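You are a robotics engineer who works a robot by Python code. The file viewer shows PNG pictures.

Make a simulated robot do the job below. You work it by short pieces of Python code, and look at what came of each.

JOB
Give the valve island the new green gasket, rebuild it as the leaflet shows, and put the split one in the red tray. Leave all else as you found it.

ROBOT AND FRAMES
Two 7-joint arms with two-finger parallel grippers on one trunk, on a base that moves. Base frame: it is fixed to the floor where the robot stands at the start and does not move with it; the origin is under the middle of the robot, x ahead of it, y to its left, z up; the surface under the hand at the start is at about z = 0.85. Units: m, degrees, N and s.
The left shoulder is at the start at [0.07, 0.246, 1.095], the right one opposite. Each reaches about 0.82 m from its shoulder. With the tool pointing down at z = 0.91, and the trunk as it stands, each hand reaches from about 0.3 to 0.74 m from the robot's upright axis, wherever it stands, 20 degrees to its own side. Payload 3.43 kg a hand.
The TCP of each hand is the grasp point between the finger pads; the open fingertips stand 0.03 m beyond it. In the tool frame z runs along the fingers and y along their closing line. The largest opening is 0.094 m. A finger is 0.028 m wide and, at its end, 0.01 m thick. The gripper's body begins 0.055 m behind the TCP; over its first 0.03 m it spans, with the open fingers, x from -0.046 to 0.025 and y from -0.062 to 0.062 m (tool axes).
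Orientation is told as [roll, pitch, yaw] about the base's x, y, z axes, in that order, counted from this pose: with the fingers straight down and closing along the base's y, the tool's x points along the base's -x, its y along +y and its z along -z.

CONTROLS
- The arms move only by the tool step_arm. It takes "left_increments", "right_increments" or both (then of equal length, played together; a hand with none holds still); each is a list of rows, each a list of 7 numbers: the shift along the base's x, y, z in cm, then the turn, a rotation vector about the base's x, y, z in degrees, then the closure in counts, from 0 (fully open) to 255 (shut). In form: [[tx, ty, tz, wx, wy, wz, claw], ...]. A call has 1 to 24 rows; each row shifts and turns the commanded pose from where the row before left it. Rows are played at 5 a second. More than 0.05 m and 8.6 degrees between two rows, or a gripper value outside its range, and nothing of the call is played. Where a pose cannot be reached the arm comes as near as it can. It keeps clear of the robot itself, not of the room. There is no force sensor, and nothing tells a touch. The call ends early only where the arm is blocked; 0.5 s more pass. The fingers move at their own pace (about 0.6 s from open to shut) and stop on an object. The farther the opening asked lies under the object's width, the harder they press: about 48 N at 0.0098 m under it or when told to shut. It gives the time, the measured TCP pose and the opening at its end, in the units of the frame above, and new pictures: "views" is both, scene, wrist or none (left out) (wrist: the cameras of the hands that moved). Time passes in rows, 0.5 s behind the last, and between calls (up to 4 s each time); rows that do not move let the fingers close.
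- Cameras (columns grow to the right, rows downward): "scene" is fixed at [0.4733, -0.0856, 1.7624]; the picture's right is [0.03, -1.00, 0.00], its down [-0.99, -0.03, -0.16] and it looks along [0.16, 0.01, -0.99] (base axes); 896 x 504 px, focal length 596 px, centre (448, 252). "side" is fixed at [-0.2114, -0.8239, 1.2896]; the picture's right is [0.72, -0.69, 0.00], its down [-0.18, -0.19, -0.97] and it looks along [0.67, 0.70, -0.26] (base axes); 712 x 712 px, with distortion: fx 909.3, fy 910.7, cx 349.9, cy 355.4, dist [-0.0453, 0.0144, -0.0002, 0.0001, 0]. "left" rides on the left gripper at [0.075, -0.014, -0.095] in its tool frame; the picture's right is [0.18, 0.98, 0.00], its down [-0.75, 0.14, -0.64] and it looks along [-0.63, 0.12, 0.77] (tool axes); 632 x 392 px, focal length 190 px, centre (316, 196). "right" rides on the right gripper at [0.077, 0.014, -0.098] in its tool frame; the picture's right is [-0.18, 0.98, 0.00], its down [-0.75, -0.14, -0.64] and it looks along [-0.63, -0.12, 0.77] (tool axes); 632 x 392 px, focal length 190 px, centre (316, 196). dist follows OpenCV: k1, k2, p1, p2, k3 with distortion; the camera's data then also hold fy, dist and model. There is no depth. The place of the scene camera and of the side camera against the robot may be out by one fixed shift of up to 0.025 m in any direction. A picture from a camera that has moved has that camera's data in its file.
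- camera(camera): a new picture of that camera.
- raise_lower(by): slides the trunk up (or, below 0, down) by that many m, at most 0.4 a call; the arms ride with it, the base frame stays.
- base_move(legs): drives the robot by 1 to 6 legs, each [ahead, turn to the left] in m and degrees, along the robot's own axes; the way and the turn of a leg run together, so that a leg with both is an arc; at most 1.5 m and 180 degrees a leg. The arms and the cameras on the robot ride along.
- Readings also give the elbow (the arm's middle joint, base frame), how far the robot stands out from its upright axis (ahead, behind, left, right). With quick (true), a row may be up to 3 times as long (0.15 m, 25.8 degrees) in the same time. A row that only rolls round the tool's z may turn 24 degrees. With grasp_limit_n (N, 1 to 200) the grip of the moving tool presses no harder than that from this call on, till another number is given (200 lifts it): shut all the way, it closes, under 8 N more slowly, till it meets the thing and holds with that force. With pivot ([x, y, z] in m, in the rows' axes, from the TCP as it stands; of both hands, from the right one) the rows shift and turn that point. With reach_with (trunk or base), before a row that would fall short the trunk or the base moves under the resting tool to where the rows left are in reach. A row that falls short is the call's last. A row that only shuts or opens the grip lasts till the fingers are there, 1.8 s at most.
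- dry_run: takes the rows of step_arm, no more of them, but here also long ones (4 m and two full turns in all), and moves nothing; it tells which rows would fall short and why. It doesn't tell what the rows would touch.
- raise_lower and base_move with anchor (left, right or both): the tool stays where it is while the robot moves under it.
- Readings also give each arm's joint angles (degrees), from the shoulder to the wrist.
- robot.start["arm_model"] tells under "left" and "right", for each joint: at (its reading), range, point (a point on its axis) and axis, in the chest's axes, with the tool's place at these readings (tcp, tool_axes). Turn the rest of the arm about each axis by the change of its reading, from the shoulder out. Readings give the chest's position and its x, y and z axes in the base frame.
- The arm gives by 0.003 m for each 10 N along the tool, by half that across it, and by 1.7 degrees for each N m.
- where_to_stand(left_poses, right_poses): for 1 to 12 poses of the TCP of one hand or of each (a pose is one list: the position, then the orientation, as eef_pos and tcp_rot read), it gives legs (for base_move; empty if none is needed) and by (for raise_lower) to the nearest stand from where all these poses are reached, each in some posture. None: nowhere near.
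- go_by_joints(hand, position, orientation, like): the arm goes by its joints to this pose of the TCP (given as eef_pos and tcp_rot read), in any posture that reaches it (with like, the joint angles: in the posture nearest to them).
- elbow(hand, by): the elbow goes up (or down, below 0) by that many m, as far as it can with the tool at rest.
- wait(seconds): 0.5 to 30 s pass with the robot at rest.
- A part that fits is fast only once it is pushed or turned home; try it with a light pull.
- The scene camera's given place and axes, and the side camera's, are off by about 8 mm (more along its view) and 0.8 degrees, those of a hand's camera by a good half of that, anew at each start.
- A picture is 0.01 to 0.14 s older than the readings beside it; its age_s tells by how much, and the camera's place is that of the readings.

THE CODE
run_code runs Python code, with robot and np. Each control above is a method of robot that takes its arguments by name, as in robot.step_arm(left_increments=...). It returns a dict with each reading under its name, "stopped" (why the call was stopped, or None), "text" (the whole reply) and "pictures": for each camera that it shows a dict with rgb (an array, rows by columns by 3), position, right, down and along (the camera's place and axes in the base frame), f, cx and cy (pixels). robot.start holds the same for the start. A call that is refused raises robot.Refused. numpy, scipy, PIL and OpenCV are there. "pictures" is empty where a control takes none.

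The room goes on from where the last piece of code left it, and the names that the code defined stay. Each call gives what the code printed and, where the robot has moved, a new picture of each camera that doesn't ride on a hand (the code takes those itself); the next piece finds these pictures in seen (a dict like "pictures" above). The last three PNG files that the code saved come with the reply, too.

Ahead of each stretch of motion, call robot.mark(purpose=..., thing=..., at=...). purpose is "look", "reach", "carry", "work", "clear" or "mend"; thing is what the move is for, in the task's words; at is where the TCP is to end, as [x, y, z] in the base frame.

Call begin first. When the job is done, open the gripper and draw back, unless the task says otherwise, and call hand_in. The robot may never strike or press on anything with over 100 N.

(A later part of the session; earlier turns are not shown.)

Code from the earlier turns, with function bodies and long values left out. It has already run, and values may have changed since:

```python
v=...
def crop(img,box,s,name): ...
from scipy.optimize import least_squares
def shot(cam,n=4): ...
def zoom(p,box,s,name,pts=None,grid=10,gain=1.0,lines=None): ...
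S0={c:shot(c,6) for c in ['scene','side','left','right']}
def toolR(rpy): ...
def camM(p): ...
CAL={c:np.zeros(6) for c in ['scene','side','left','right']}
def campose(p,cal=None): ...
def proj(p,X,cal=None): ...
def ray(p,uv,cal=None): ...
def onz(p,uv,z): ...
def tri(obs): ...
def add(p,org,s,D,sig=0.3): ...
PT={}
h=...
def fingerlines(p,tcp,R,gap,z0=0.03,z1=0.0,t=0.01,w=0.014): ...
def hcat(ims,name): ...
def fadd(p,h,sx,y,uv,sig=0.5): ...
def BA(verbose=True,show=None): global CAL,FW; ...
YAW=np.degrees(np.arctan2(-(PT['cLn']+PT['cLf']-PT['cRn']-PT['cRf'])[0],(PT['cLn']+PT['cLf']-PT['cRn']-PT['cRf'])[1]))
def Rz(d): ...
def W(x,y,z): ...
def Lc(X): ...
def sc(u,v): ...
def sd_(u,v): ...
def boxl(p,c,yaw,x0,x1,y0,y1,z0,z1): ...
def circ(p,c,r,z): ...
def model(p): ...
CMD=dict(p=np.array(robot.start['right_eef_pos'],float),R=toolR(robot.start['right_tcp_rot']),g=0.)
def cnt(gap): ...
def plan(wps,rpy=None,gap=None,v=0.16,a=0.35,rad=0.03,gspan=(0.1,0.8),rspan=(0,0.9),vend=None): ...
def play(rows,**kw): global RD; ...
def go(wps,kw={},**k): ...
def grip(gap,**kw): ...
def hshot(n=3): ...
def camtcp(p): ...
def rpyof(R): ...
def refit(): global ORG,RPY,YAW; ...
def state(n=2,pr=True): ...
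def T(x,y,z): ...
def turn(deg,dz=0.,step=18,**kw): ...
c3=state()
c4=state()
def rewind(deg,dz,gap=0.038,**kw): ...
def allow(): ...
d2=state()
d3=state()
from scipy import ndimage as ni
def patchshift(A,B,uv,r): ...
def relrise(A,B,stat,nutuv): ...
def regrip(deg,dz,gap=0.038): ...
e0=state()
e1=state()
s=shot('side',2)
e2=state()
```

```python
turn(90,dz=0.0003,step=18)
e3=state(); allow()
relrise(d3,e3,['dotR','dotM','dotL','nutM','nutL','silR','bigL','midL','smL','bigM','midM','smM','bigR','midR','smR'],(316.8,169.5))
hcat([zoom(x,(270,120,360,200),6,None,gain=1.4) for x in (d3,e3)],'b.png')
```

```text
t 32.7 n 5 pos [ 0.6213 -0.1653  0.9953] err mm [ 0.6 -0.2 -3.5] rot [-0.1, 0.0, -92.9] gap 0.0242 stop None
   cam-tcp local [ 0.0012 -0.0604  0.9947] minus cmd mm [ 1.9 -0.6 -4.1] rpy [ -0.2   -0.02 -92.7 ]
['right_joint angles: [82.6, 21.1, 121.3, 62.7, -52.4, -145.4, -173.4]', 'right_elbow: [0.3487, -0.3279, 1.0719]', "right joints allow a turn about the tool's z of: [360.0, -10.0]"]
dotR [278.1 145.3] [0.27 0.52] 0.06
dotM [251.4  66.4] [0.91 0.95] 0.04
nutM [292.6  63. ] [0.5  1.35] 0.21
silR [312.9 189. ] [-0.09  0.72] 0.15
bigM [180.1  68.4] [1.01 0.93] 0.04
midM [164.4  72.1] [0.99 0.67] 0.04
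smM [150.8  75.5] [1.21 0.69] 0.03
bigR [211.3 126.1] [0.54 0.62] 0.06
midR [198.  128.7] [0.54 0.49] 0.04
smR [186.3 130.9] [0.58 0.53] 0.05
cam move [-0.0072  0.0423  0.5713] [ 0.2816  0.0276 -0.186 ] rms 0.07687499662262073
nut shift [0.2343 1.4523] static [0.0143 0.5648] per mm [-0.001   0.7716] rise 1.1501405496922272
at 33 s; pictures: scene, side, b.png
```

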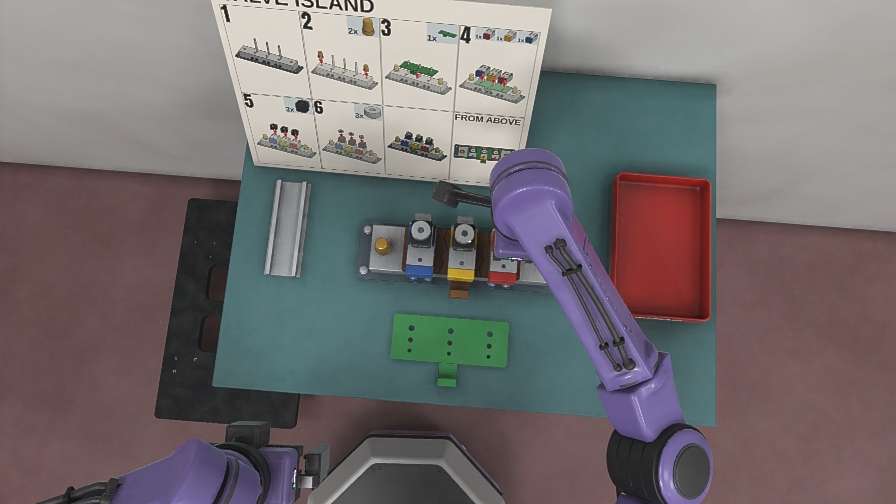

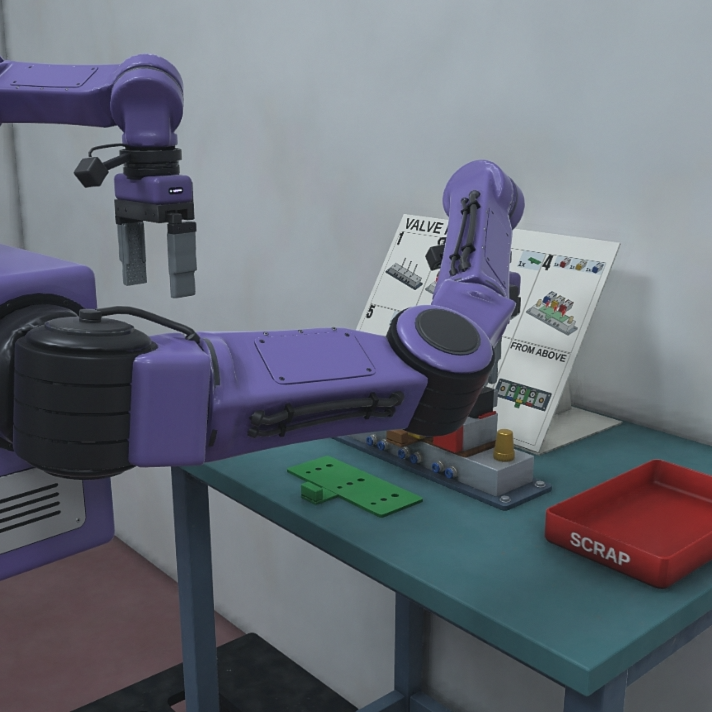

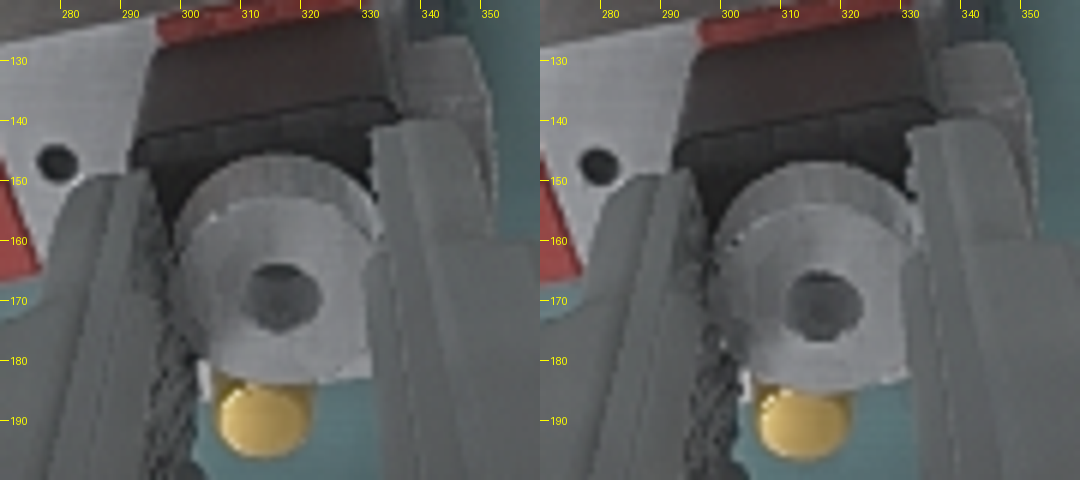

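```python
regrip(-400,-0.0045)
f0=state()
play([[0,0,0.15,0,0,10,255],[0,0,0.15,0,0,20,255],[0,0,0.1,0,0,20,255]]+[[0,0,0.01,0,0,20,255]]*4)
f1=state(); allow()
s=shot('side',2); hcat([zoom(x,(270,120,360,200),5,None,gain=1.4) for x in (f0,f1)]+[zoom(s,(440,350,520,430),6,None,gain=1.5)],'b.png')
```

```text
t 37.9 n 21 pos [ 0.6216 -0.1656  0.995 ] err mm [ 0.9 -0.5  0.7] rot [0.0, 0.2, -132.8] gap 0.0246 stop None
   cam-tcp local [ 0.0018 -0.06    0.9951] minus cmd mm [ 2.5 -0.2  0.8] rpy [  -0.15    0.15 -132.68]
t 39.8 n 7 pos [ 0.6206 -0.1651  0.9958] err mm [-0.1 -0.  -2.9] rot [0.0, 0.4, -2.6] gap 0.0246 stop None
   cam-tcp local [-0.0003 -0.0611  0.9947] minus cmd mm [ 0.4 -1.2 -4. ] rpy [-0.26  0.26 -2.6 ]
['right_joint angles: [124.8, 14.2, 40.0, 62.8, -13.2, -92.0, 57.1]', 'right_elbow: [0.3156, -0.2976, 1.2418]', "right joints allow a turn about the tool's z of: [140.0, -280.0]"]
at 40 s; pictures: scene, side, b.png
```

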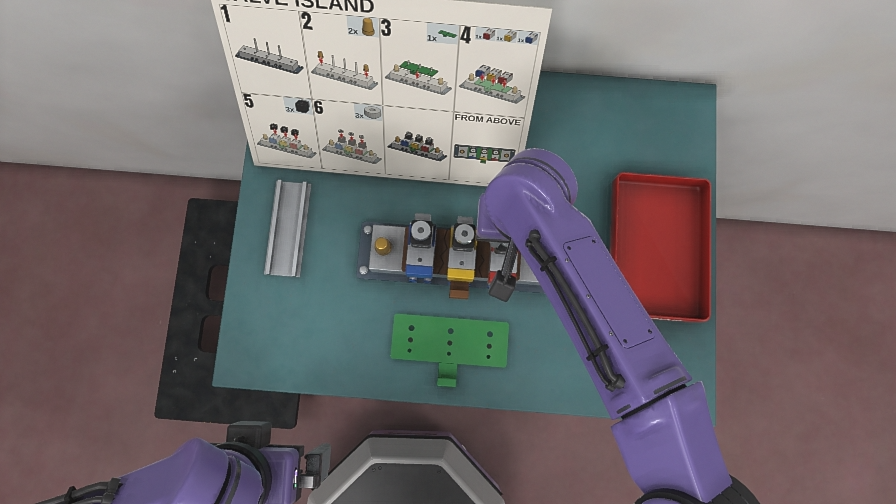

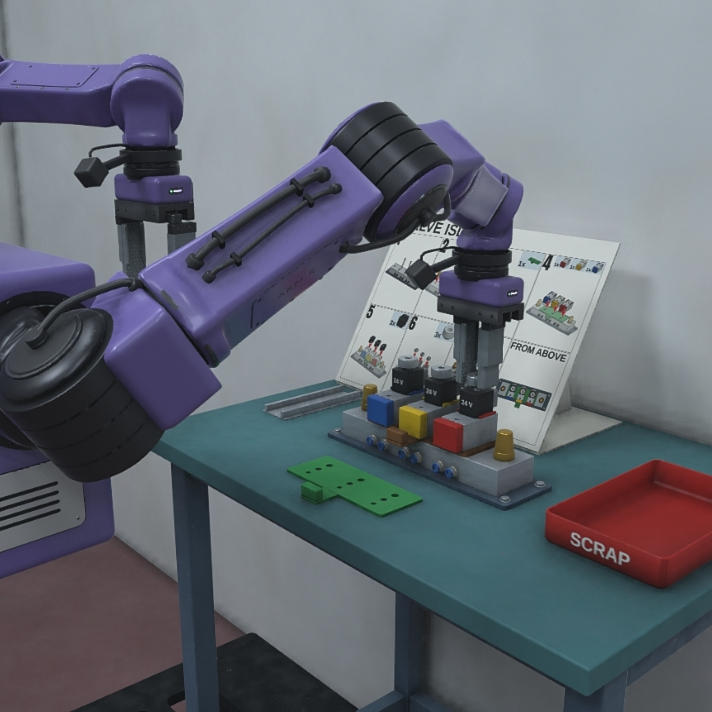

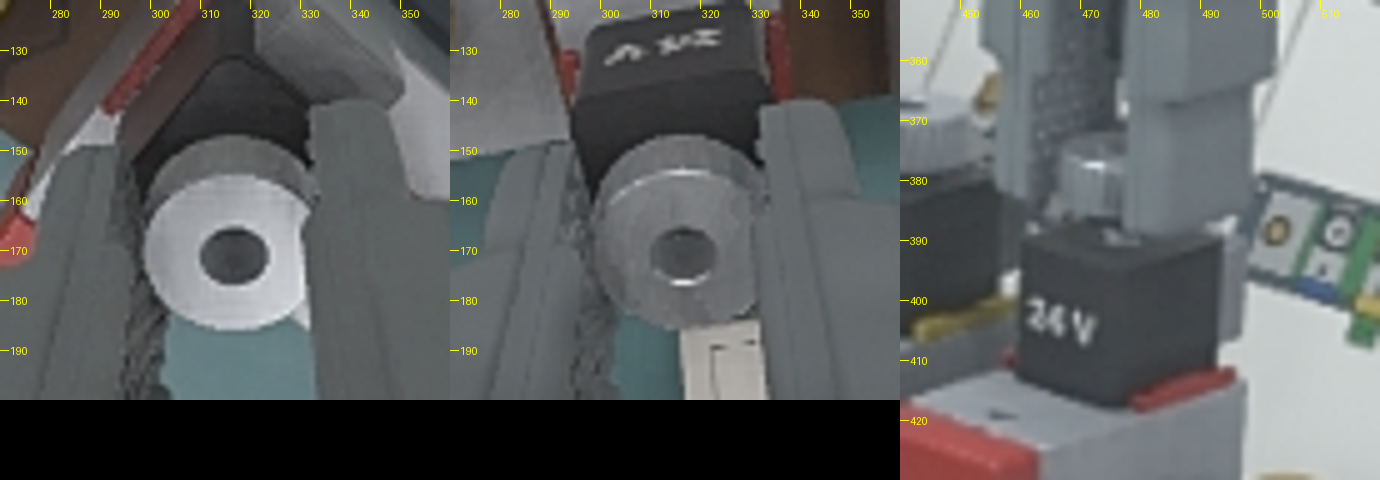

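```python
turn(140,dz=0.0006,step=20)
f2=state(); allow()
s=shot('side',2); hcat([zoom(x,(270,120,360,200),5,None,gain=1.4) for x in (f1,f2)]+[zoom(s,(440,350,520,430),6,None,gain=1.5)],'b.png')
```

```text
t 41.7 n 7 pos [ 0.6218 -0.166   0.9952] err mm [ 1.1 -0.9 -4.1] rot [0.3, 0.0, 137.3] gap 0.0245 stop None
   cam-tcp local [ 0.0001 -0.0607  0.9955] minus cmd mm [ 0.8 -0.9 -3.8] rpy [  0.     0.04 137.44]
['right_joint angles: [110.0, 23.7, 70.8, 62.4, -34.1, -108.7, -66.9]', 'right_elbow: [0.3327, -0.3355, 1.1773]', "right joints allow a turn about the tool's z of: [280.0, -140.0]"]
at 42 s; pictures: scene, side, b.png
```

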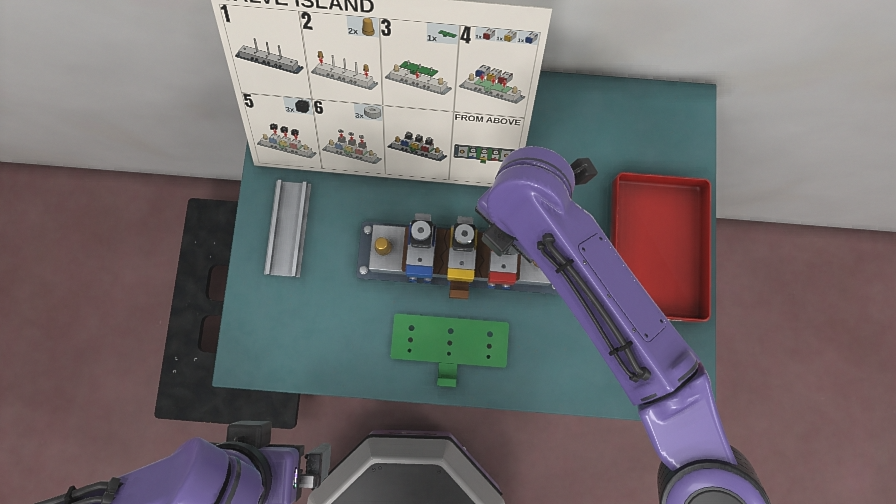

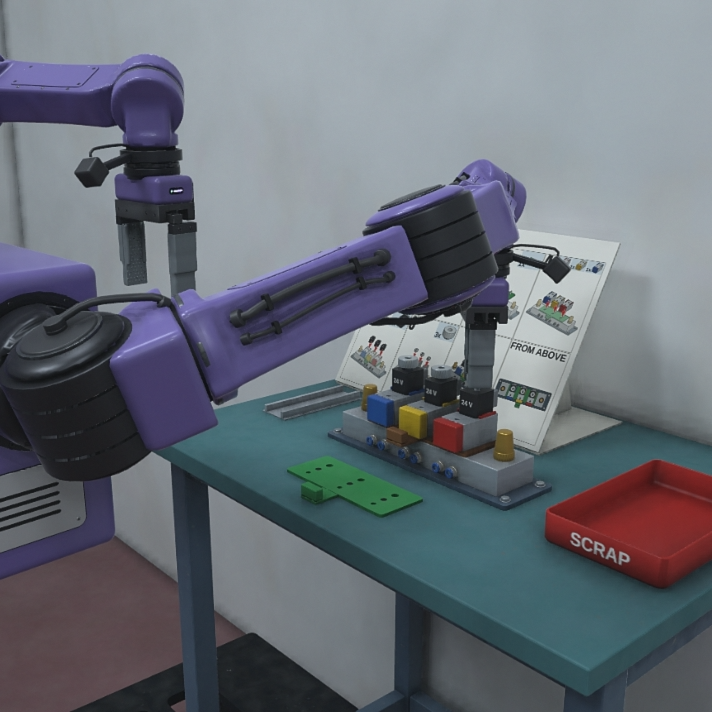

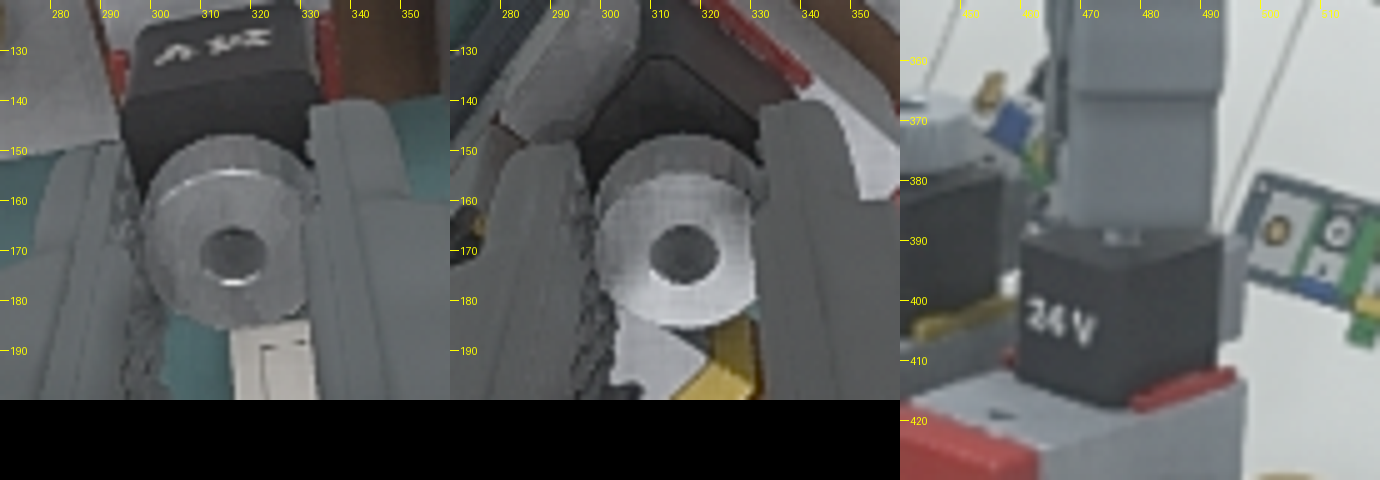

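```python
turn(135,dz=0.0005,step=20)
f3=state(); allow()
relrise(e3,f3,['dotR','dotM','dotL','nutM','nutL','silR','bigL','midL','smL','bigM','midM','smM','bigR','midR','smR'],(316.8,171)) if False else None
hcat([zoom(x,(270,120,360,200),6,None,gain=1.4) for x in (e3,f3)],'b.png')
```

```text
t 43.8 n 7 pos [ 0.6205 -0.1657  0.9976] err mm [-0.2 -0.6 -2.2] rot [-0.3, -0.1, -87.8] gap 0.0241 stop None
   cam-tcp local [ 0.0003 -0.0606  0.9972] minus cmd mm [ 1.  -0.7 -2.6] rpy [ -0.48  -0.07 -87.71]
['right_joint angles: [78.8, 18.4, 129.2, 62.5, -52.6, -154.3, -172.8]', 'right_elbow: [0.3517, -0.3194, 1.0613]', "right joints allow a turn about the tool's z of: [360.0, 0.0]"]
at 44 s; pictures: scene, side, b.png
```

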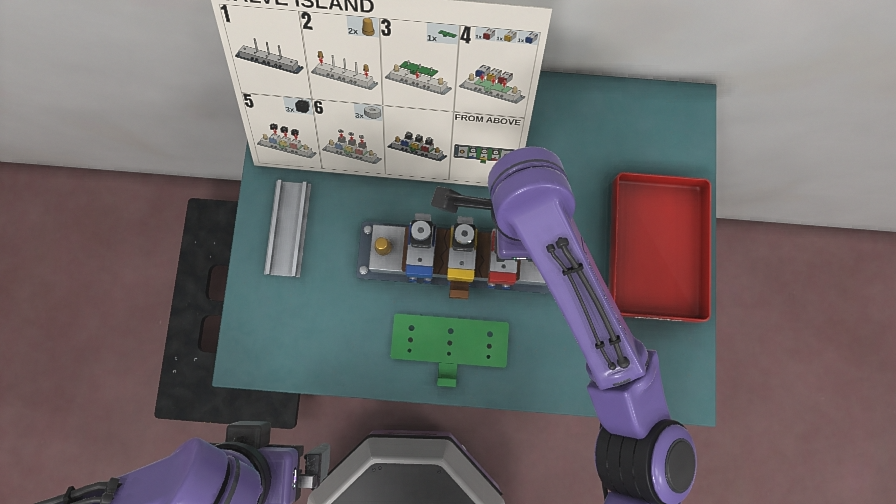

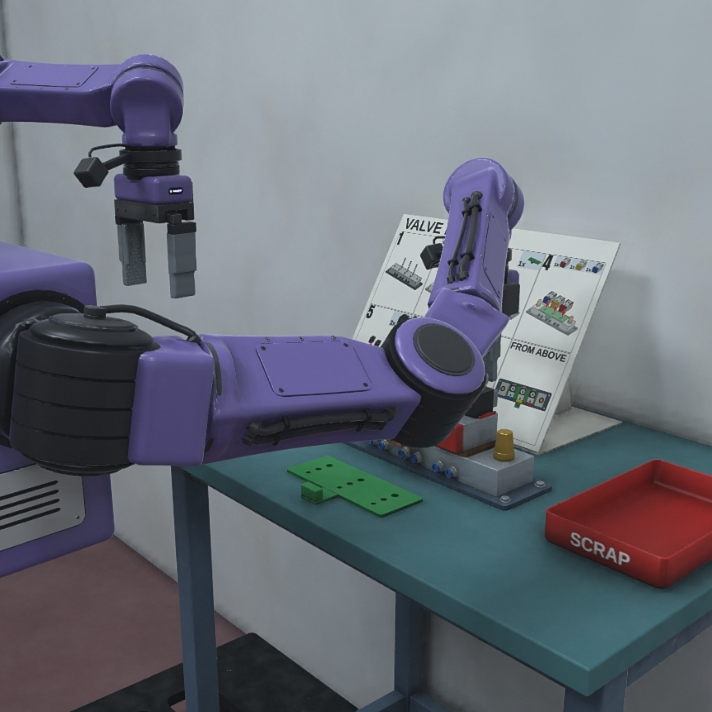

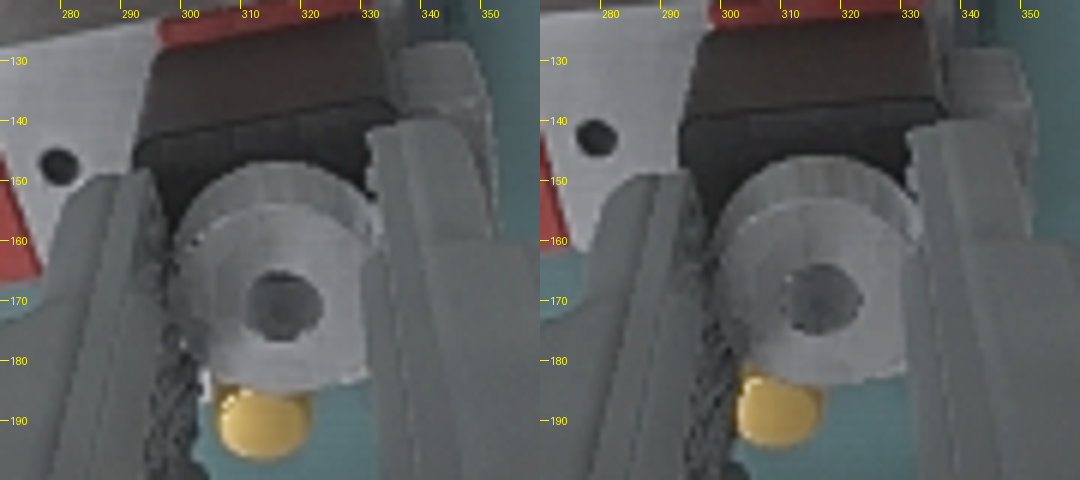

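```python
play([[0,0,0.3,0,0,0,255]])
f4=state()
hcat([zoom(x,(270,120,360,200),6,None,gain=1.4) for x in (f3,f4)],'b.png')
relrise(f3,f4,['dotR','dotM','dotL','nutM','nutL','silR','bigL','midL','smL','bigM','midM','smM','bigR','midR','smR'],(316.8,170))
```

```text
t 44.5 n 1 pos [ 0.6205 -0.1657  0.9976] err mm [-0.2 -0.6 -5.2] rot [-0.3, -0.1, -87.8] gap 0.0241 stop None
   cam-tcp local [ 0.0003 -0.0606  0.9972] minus cmd mm [ 1.  -0.8 -5.6] rpy [ -0.44  -0.04 -87.66]
dotR [279.  140.7] [-0.03  0.02] 0.02
dotM [260.1  59.5] [0.06 0.03] 0.03
nutM [305.4  60.4] [ 0.17 -0.04] 0.07
silR [309.2 187.1] [ 0.02 -0.08] 0.02
bigM [182.4  53.7] [-0.02 -0.01] 0.03
midM [165.4  55.6] [ 0.   -0.03] 0.02
smM [150.4  57.6] [ 0.   -0.01] 0.02
bigR [209.6 115.7] [-0.07  0.03] 0.03
midR [195.4 117.1] [-0.03  0.05] 0.03
smR [182.8 118.3] [-0.19 -0.04] 0.04
cam move [-0.209  -0.0612  0.1992] [0.0466 0.0682 0.007 ] rms 0.04008234958978026
nut shift [-0.007  -0.0538] static [ 0.0454 -0.098 ] per mm [-0.0022  0.7527] rise 0.05875752102239127
at 44 s; pictures: scene, side, b.png
```

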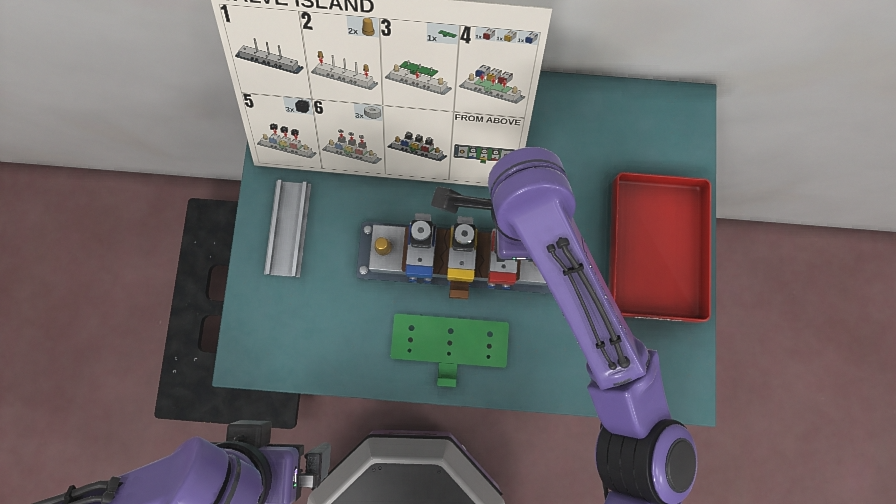

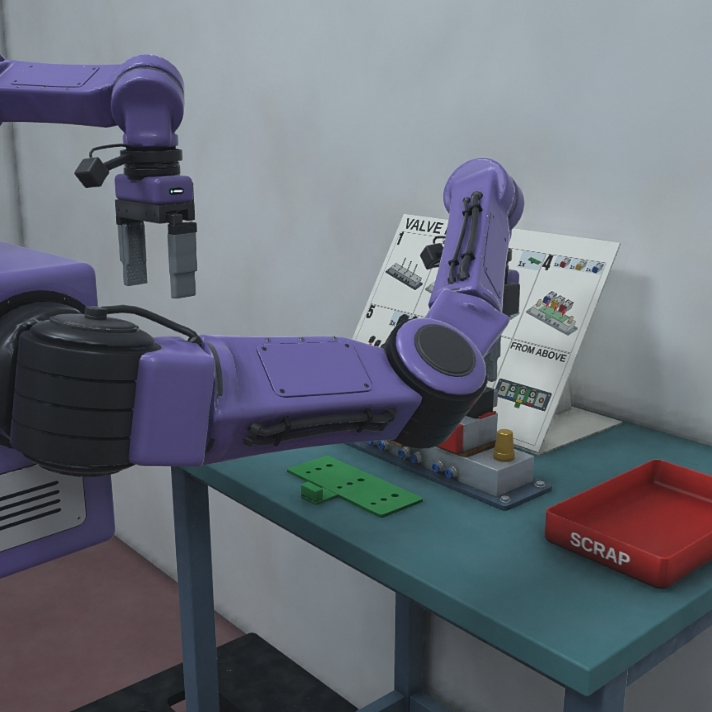

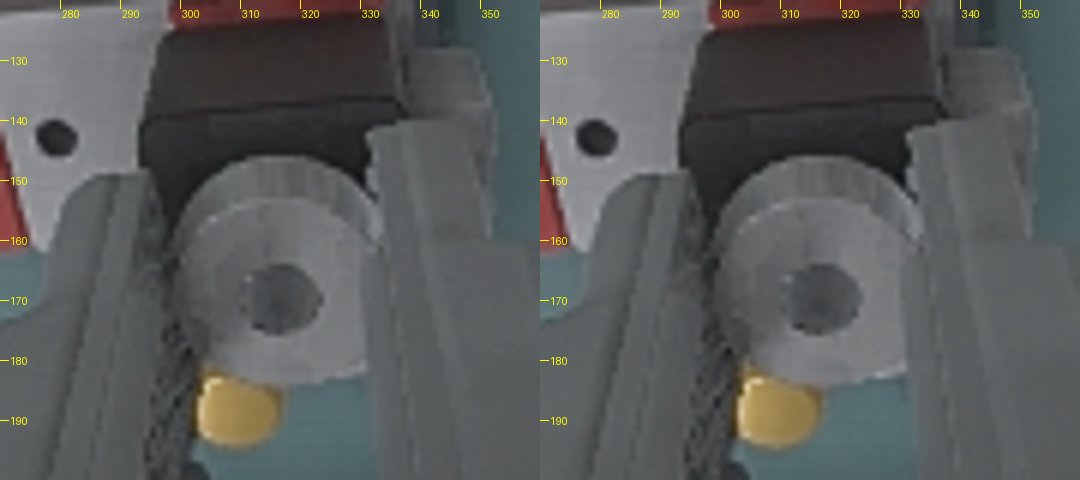

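```python
regrip(-405,-0.0072)
g0=state()
s0=shot('side',3)
play([[0,0,0.1,0,0,10,255],[0,0,0.1,0,0,20,255],[0,0,0.1,0,0,20,255]]+[[0,0,0.015,0,0,20,255]]*7)
g1=state(); allow()
s=shot('side',3); hcat([zoom(g1,(270,120,360,200),5,None,gain=1.4),zoom(s0,(455,360,500,410),11,None,gain=1.5),zoom(s,(455,360,500,410),11,None,gain=1.5)],'b.png')
```

```text
t 49.5 n 21 pos [ 0.621  -0.1653  0.9975] err mm [ 0.3 -0.2  1.9] rot [0.3, 0.1, -133.1] gap 0.0245 stop None
   cam-tcp local [ 0.0014 -0.0603  0.9963] minus cmd mm [ 2.1 -0.5  0.7] rpy [   0.16   -0.04 -133.05]
t 52.1 n 10 pos [ 0.6207 -0.1649  0.9996] err mm [-0.   0.2 -0. ] rot [0.3, 0.1, 57.5] gap 0.0245 stop None
   cam-tcp local [ 0.001  -0.0614  0.9994] minus cmd mm [ 1.7 -1.6 -0.3] rpy [ 0.16 -0.1  57.46]
['right_joint angles: [118.4, 19.7, 54.8, 62.0, -23.7, -100.0, 5.0]', 'right_elbow: [0.3259, -0.3189, 1.2148]', "right joints allow a turn about the tool's z of: [200.0, -220.0]"]
at 52 s; pictures: scene, side, b.png
```

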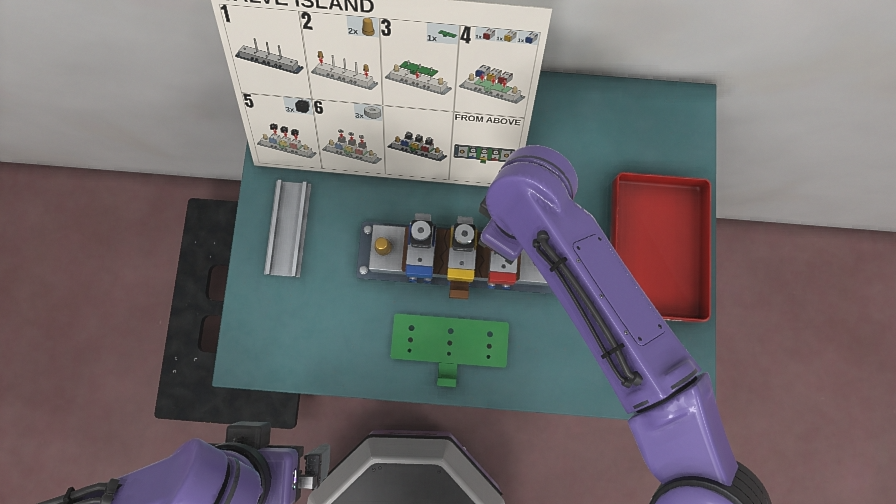

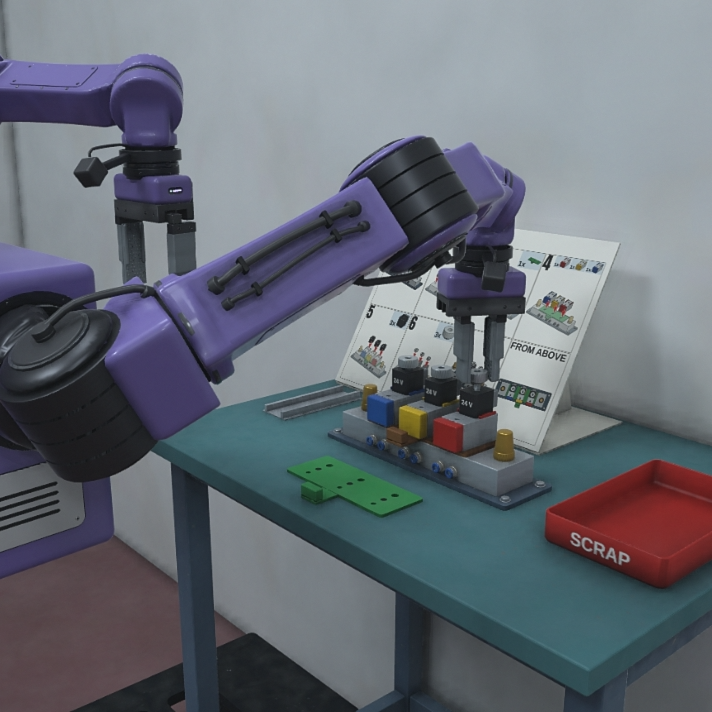

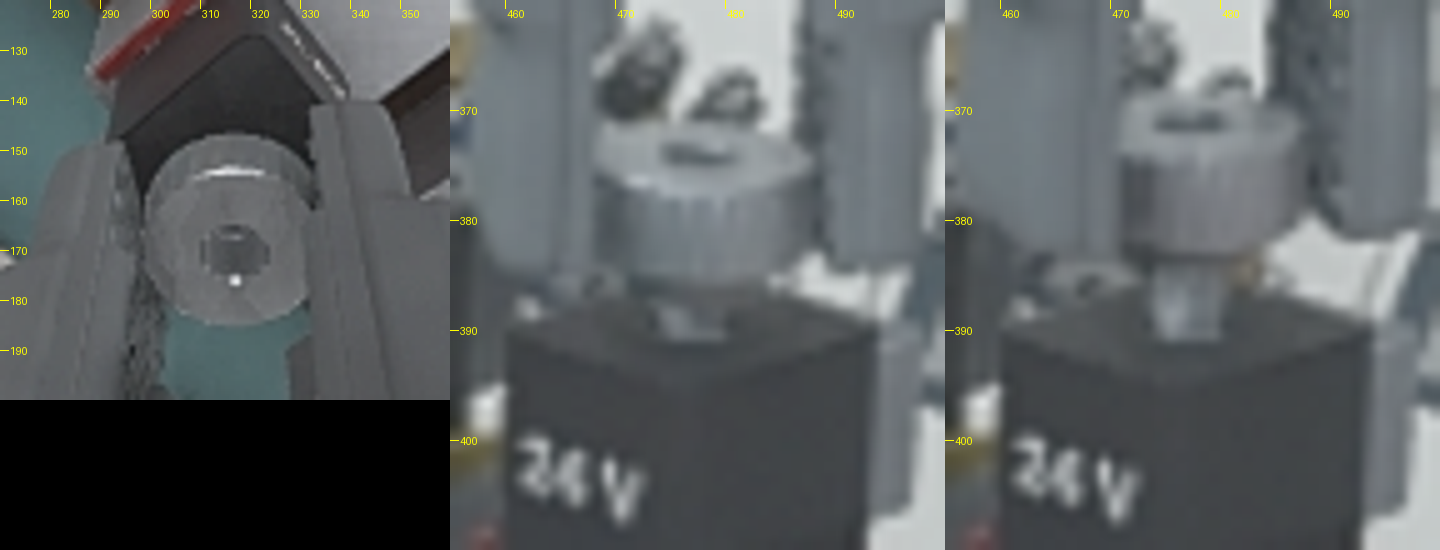

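```python
print('coil top at stud',tri([(s,(476.9,389.7)),(S0['scene'],proj(S0['scene'],W(0,-.06,.9555))[0])]))
CMD['yaw']=57.2
def plan2(wps,yaw=None,gap=None,v=0.2,a=0.4,rad=0.03,gspan=(0.1,0.8),rspan=(0.1,0.9),maxrot=22):
    # like plan(), with an unwrapped yaw spread over time
    dy=0 if yaw is None else yaw-CMD['yaw']
    k=1.
    while True:
        rows=plan(wps,gap=gap,v=v*k,a=a*k*k,rad=rad,gspan=gspan); n=len(rows)
        t=np.arange(n+1)/n; u=np.clip((t-rspan[0])/(rspan[1]-rspan[0]),0,1)
        e=0.25; f=np.where(u<e,u*u/(2*e),np.where(u>1-e,1-e-(1-u)**2/(2*e),u-e/2))/(1-e)
        d=np.diff(f)*dy
        if np.abs(d).max()<=maxrot: break
        k*=0.95
    for r,x in zip(rows,d): r[5]=float(x)
    return rows
_play=play
def play(rows,**kw):
    r=_play(rows,**kw); CMD['yaw']+=sum(q[5] for q in rows); return r
def go(wps,kw={},**k): return play(plan2(wps,**k),**kw)
print(rpyof(CMD['R']))
CMD['yaw']=float(rpyof(CMD['R'])[2])
NUTP={'R':(-.105,-.125),'M':(-.155,-.125),'L':(-.205,-.125)}
x,y=NUTP['R']
robot.mark(purpose='carry',thing='nut of the red valve, to the table',at=W(x,y,.885).tolist())
go([T(0,-.06,1.035),T(x,y,1.02),T(x,y,.890)],yaw=YAW,rad=[0.02,0.06],rspan=(0.2,0.8))
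h=state()
s=shot('side',3)
zoom(h,(240,90,400,220),6,'a.png',gain=1.3)
u,v=proj(s,W(x,y,.86))[0]; zoom(s,(int(u)-40,int(v)-50,int(u)+40,int(v)+30),10,'b.png',gain=1.4,lines=circ(s,W(x,y,0),.013,.849))
```

```text
coil top at stud [ 0.6215 -0.1653  0.9549]
[ 0.      0.     57.0524]
Traceback (most recent call last):
  File "code34", line 26, in <module>
    go([T(0,-.06,1.035),T(x,y,1.02),T(x,y,.890)],yaw=YAW,rad=[0.02,0.06],rspan=(0.2,0.8))
    ~~^^^^^^^^^^^^^^^^^^^^^^^^^^^^^^^^^^^^^^^^^^^^^^^^^^^^^^^^^^^^^^^^^^^^^^^^^^^^^^^^^^^
  File "code34", line 20, in go
    def go(wps,kw={},**k): return play(plan2(wps,**k),**kw)
                                  ~~~~^^^^^^^^^^^^^^^^^^^^^
  File "code34", line 19, in play
    r=_play(rows,**kw); CMD['yaw']+=sum(q[5] for q in rows); return r
  File "code10", line 34, in play
    r=robot.step_arm(right_increments=rr,**kw); RD=r
Refused: row 4 steps farther than a row can; nothing moved
at 52 s; pictures: scene, side
```

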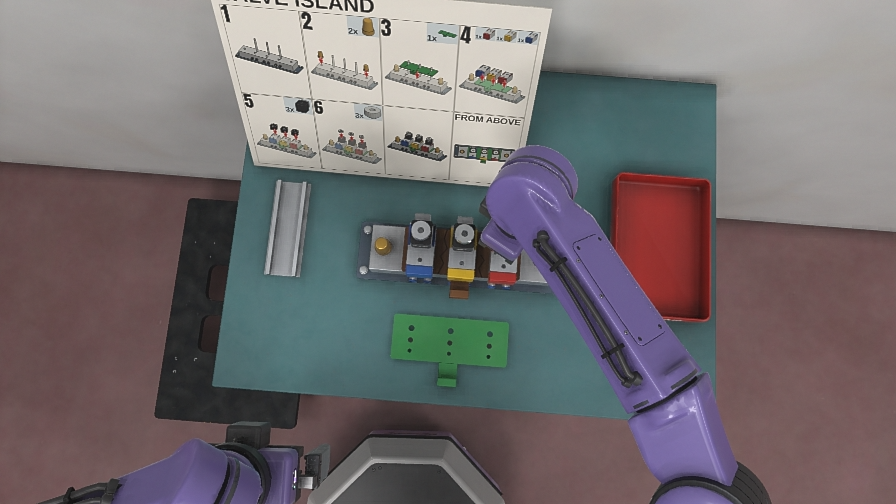

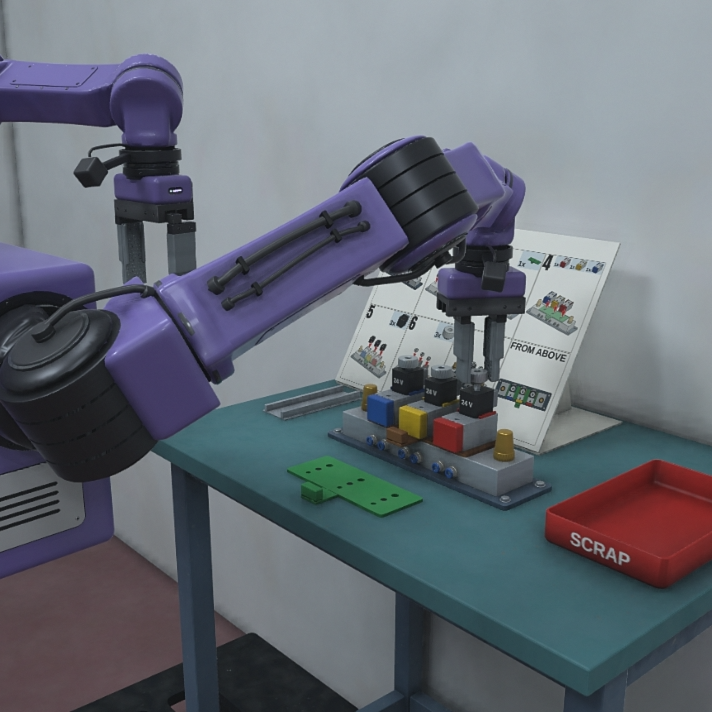

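```python
def go(wps,kw={},**k):
    k.setdefault('maxrot',24 if kw.get('quick') else 8.5)
    return play(plan2(wps,**k),**kw)
x,y=NUTP['R']
go([T(0,-.06,1.035),T(x,y,1.02),T(x,y,.890)],yaw=YAW,rad=[0.02,0.06],rspan=(0.1,0.95))
h=state()
s=shot('side',3)
zoom(h,(240,90,400,220),6,'a.png',gain=1.3)
u,v=proj(s,W(x,y,.86))[0]; zoom(s,(int(u)-40,int(v)-50,int(u)+40,int(v)+30),10,'b.png',gain=1.4,lines=circ(s,W(x,y,0),.013,.849))
```

```text
t 55.0 n 12 pos [ 0.5133 -0.2262  0.8928] err mm [ 0.3 -1.3  1.8] rot [0.2, -0.2, -2.7] gap 0.0245 stop None
   cam-tcp local [-0.1045 -0.1253  0.8922] minus cmd mm [ 0.9 -0.5  1.2] rpy [-0.1  -0.18 -2.6 ]
at 55 s; pictures: scene, side, a.png, b.png
```

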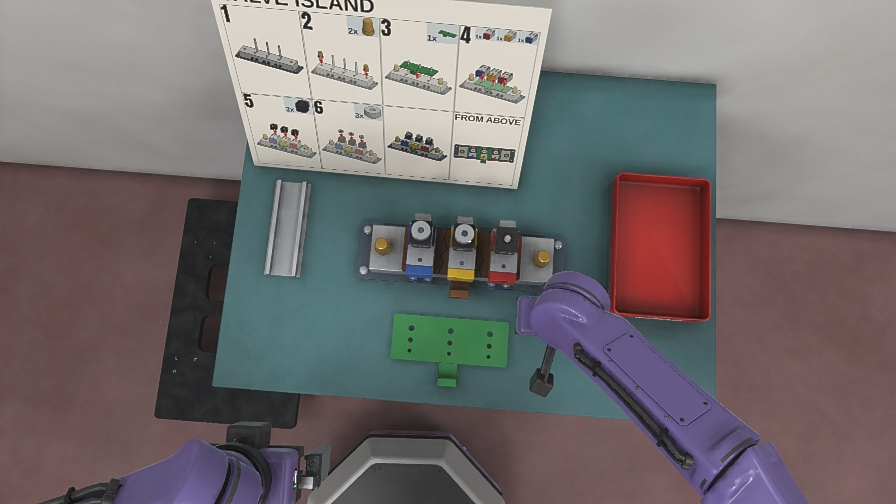

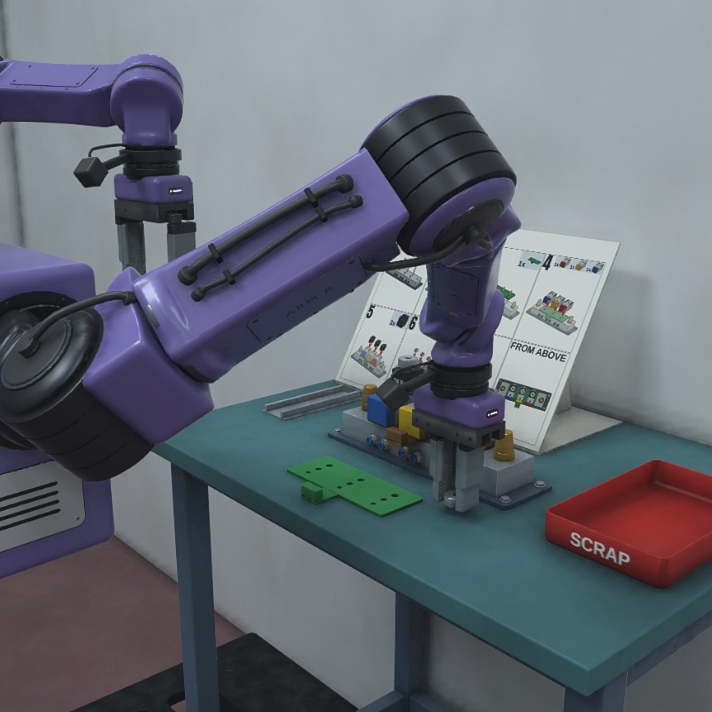

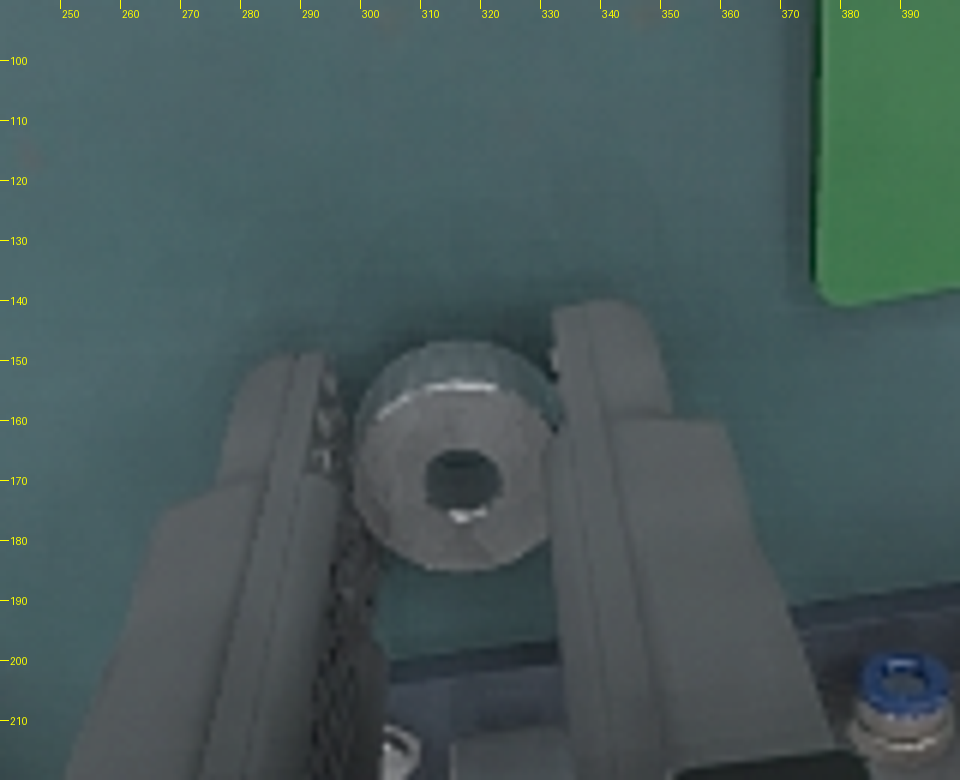

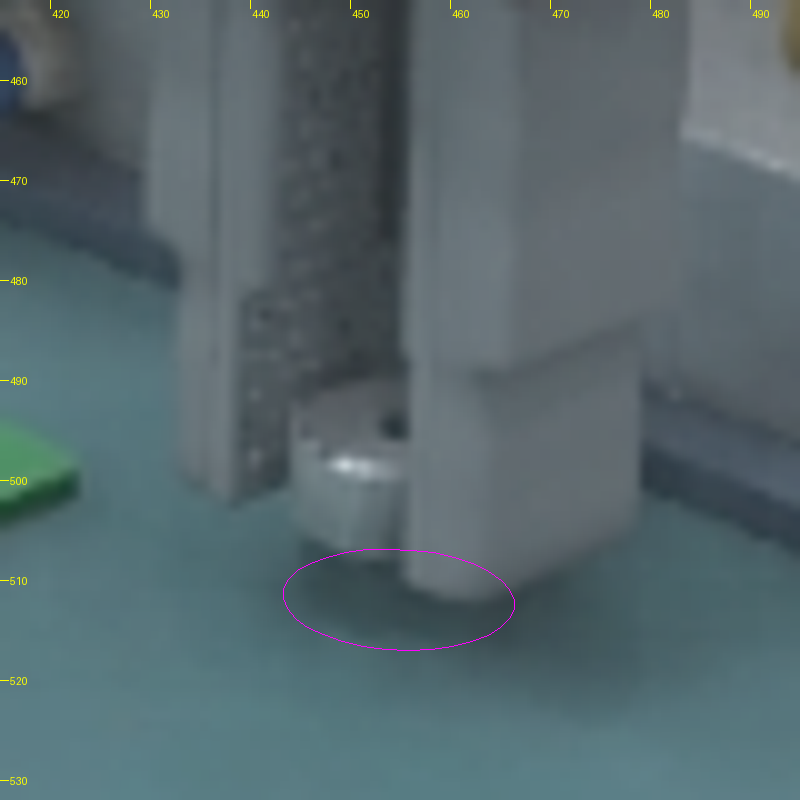

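```python
go([T(x,y,.8815)],v=0.04)
h2=state()
s=shot('side',3); sc1=shot('scene',4)
u,v=proj(s,W(x,y,.86))[0]; hcat([zoom(s,(int(u)-30,int(v)-40,int(u)+30,int(v)+20),10,None,gain=1.4,lines=circ(s,W(x,y,0),.013,.849)),zoom(sc1,(485,215,530,260),13,None,pts=proj(sc1,[W(0,-.06,.955),W(0,-.06,.97)]),gain=1.3)],'b.png')
```

```text
t 55.7 n 2 pos [ 0.5144 -0.2258  0.8842] err mm [ 1.4 -0.9  1.7] rot [0.1, -0.2, -2.6] gap 0.0245 stop None
   cam-tcp local [-0.1042 -0.1252  0.8849] minus cmd mm [ 1.2 -0.4  2.4] rpy [-0.19 -0.18 -2.49]
at 56 s; pictures: scene, side, b.png
```

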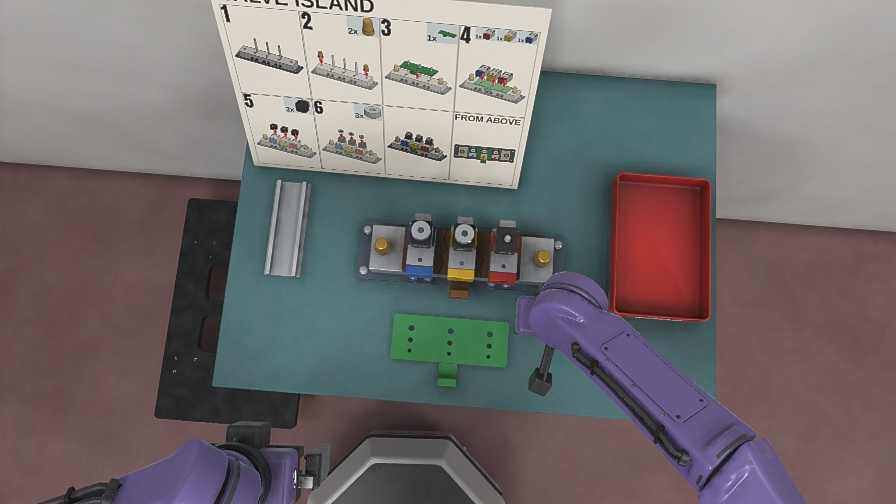

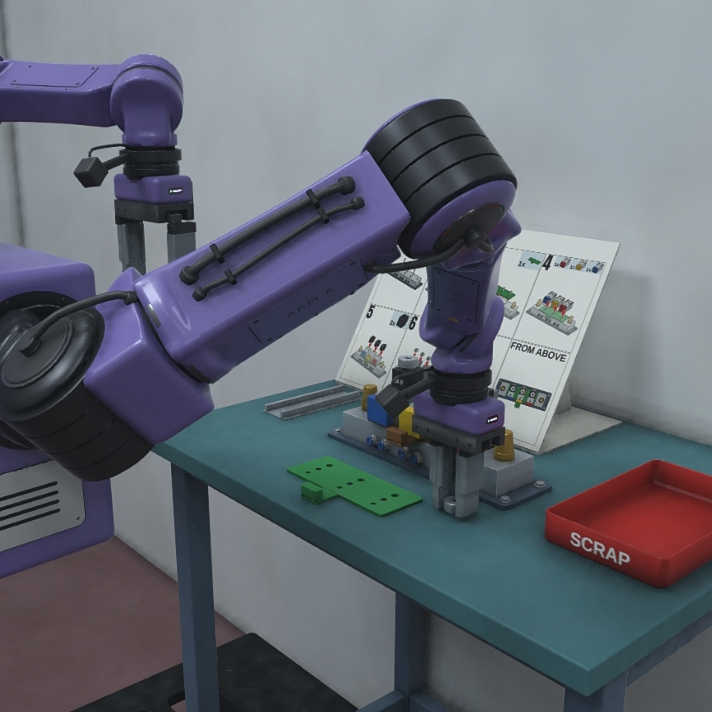

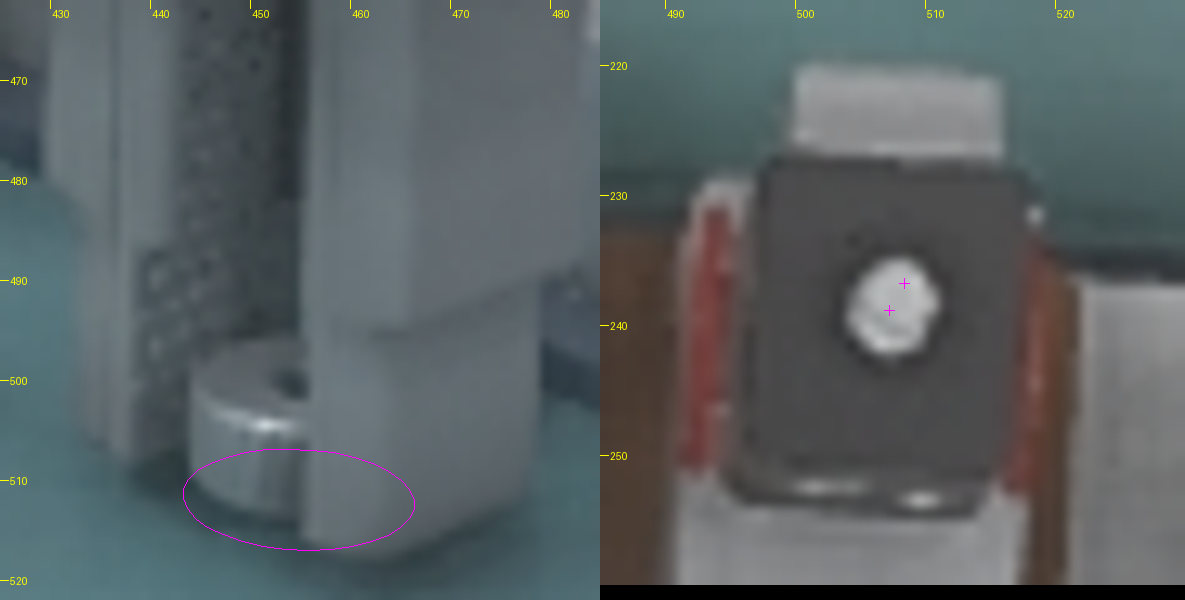

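```python
def T2(x,y,z): return W(x,y,z)+np.array([-0.0004,0.0002,0])
def release_go(gap,wps,**k):
    g=float(round(cnt(gap))); CMD['g']=g
    gap2=k.pop('gap2',None); kw=k.pop('kw',{})
    k.setdefault('maxrot',24 if kw.get('quick') else 8.5)
    rows=[[0,0,0,0,0,0,g]]+plan2(wps,gap=gap2,**k)
    return play(rows,**kw)
robot.mark(purpose='reach',thing='nut on the yellow valve',at=W(0,0,.9902).tolist())
release_go(0.040,[T2(x,y,1.025),T2(0,0,1.03),T2(0,0,.9900)],yaw=-133,rad=[0.07,0.025],rspan=(0.1,1.0))
m0=state(); allow()
zoom(m0,(240,90,400,220),6,'a.png',gain=1.3,pts=[(316.8,171)])
```

```text
t 61.2 n 24 pos [ 0.6229 -0.106   0.9905] err mm [-1.  -0.9  0.5] rot [0.1, -0.1, -133.0] gap 0.0397 stop None
   cam-tcp local [-0.0003  0.0002  0.99  ] minus cmd mm [ 0.1 -0.  -0. ] rpy [  -0.1    -0.24 -132.8 ]
['right_joint angles: [129.4, -10.5, 10.0, 56.3, 23.7, -86.2, 172.8]', 'right_elbow: [0.3075, -0.1867, 1.2512]', "right joints allow a turn about the tool's z of: [0.0, -360.0]"]
at 61 s; pictures: scene, side, a.png
```

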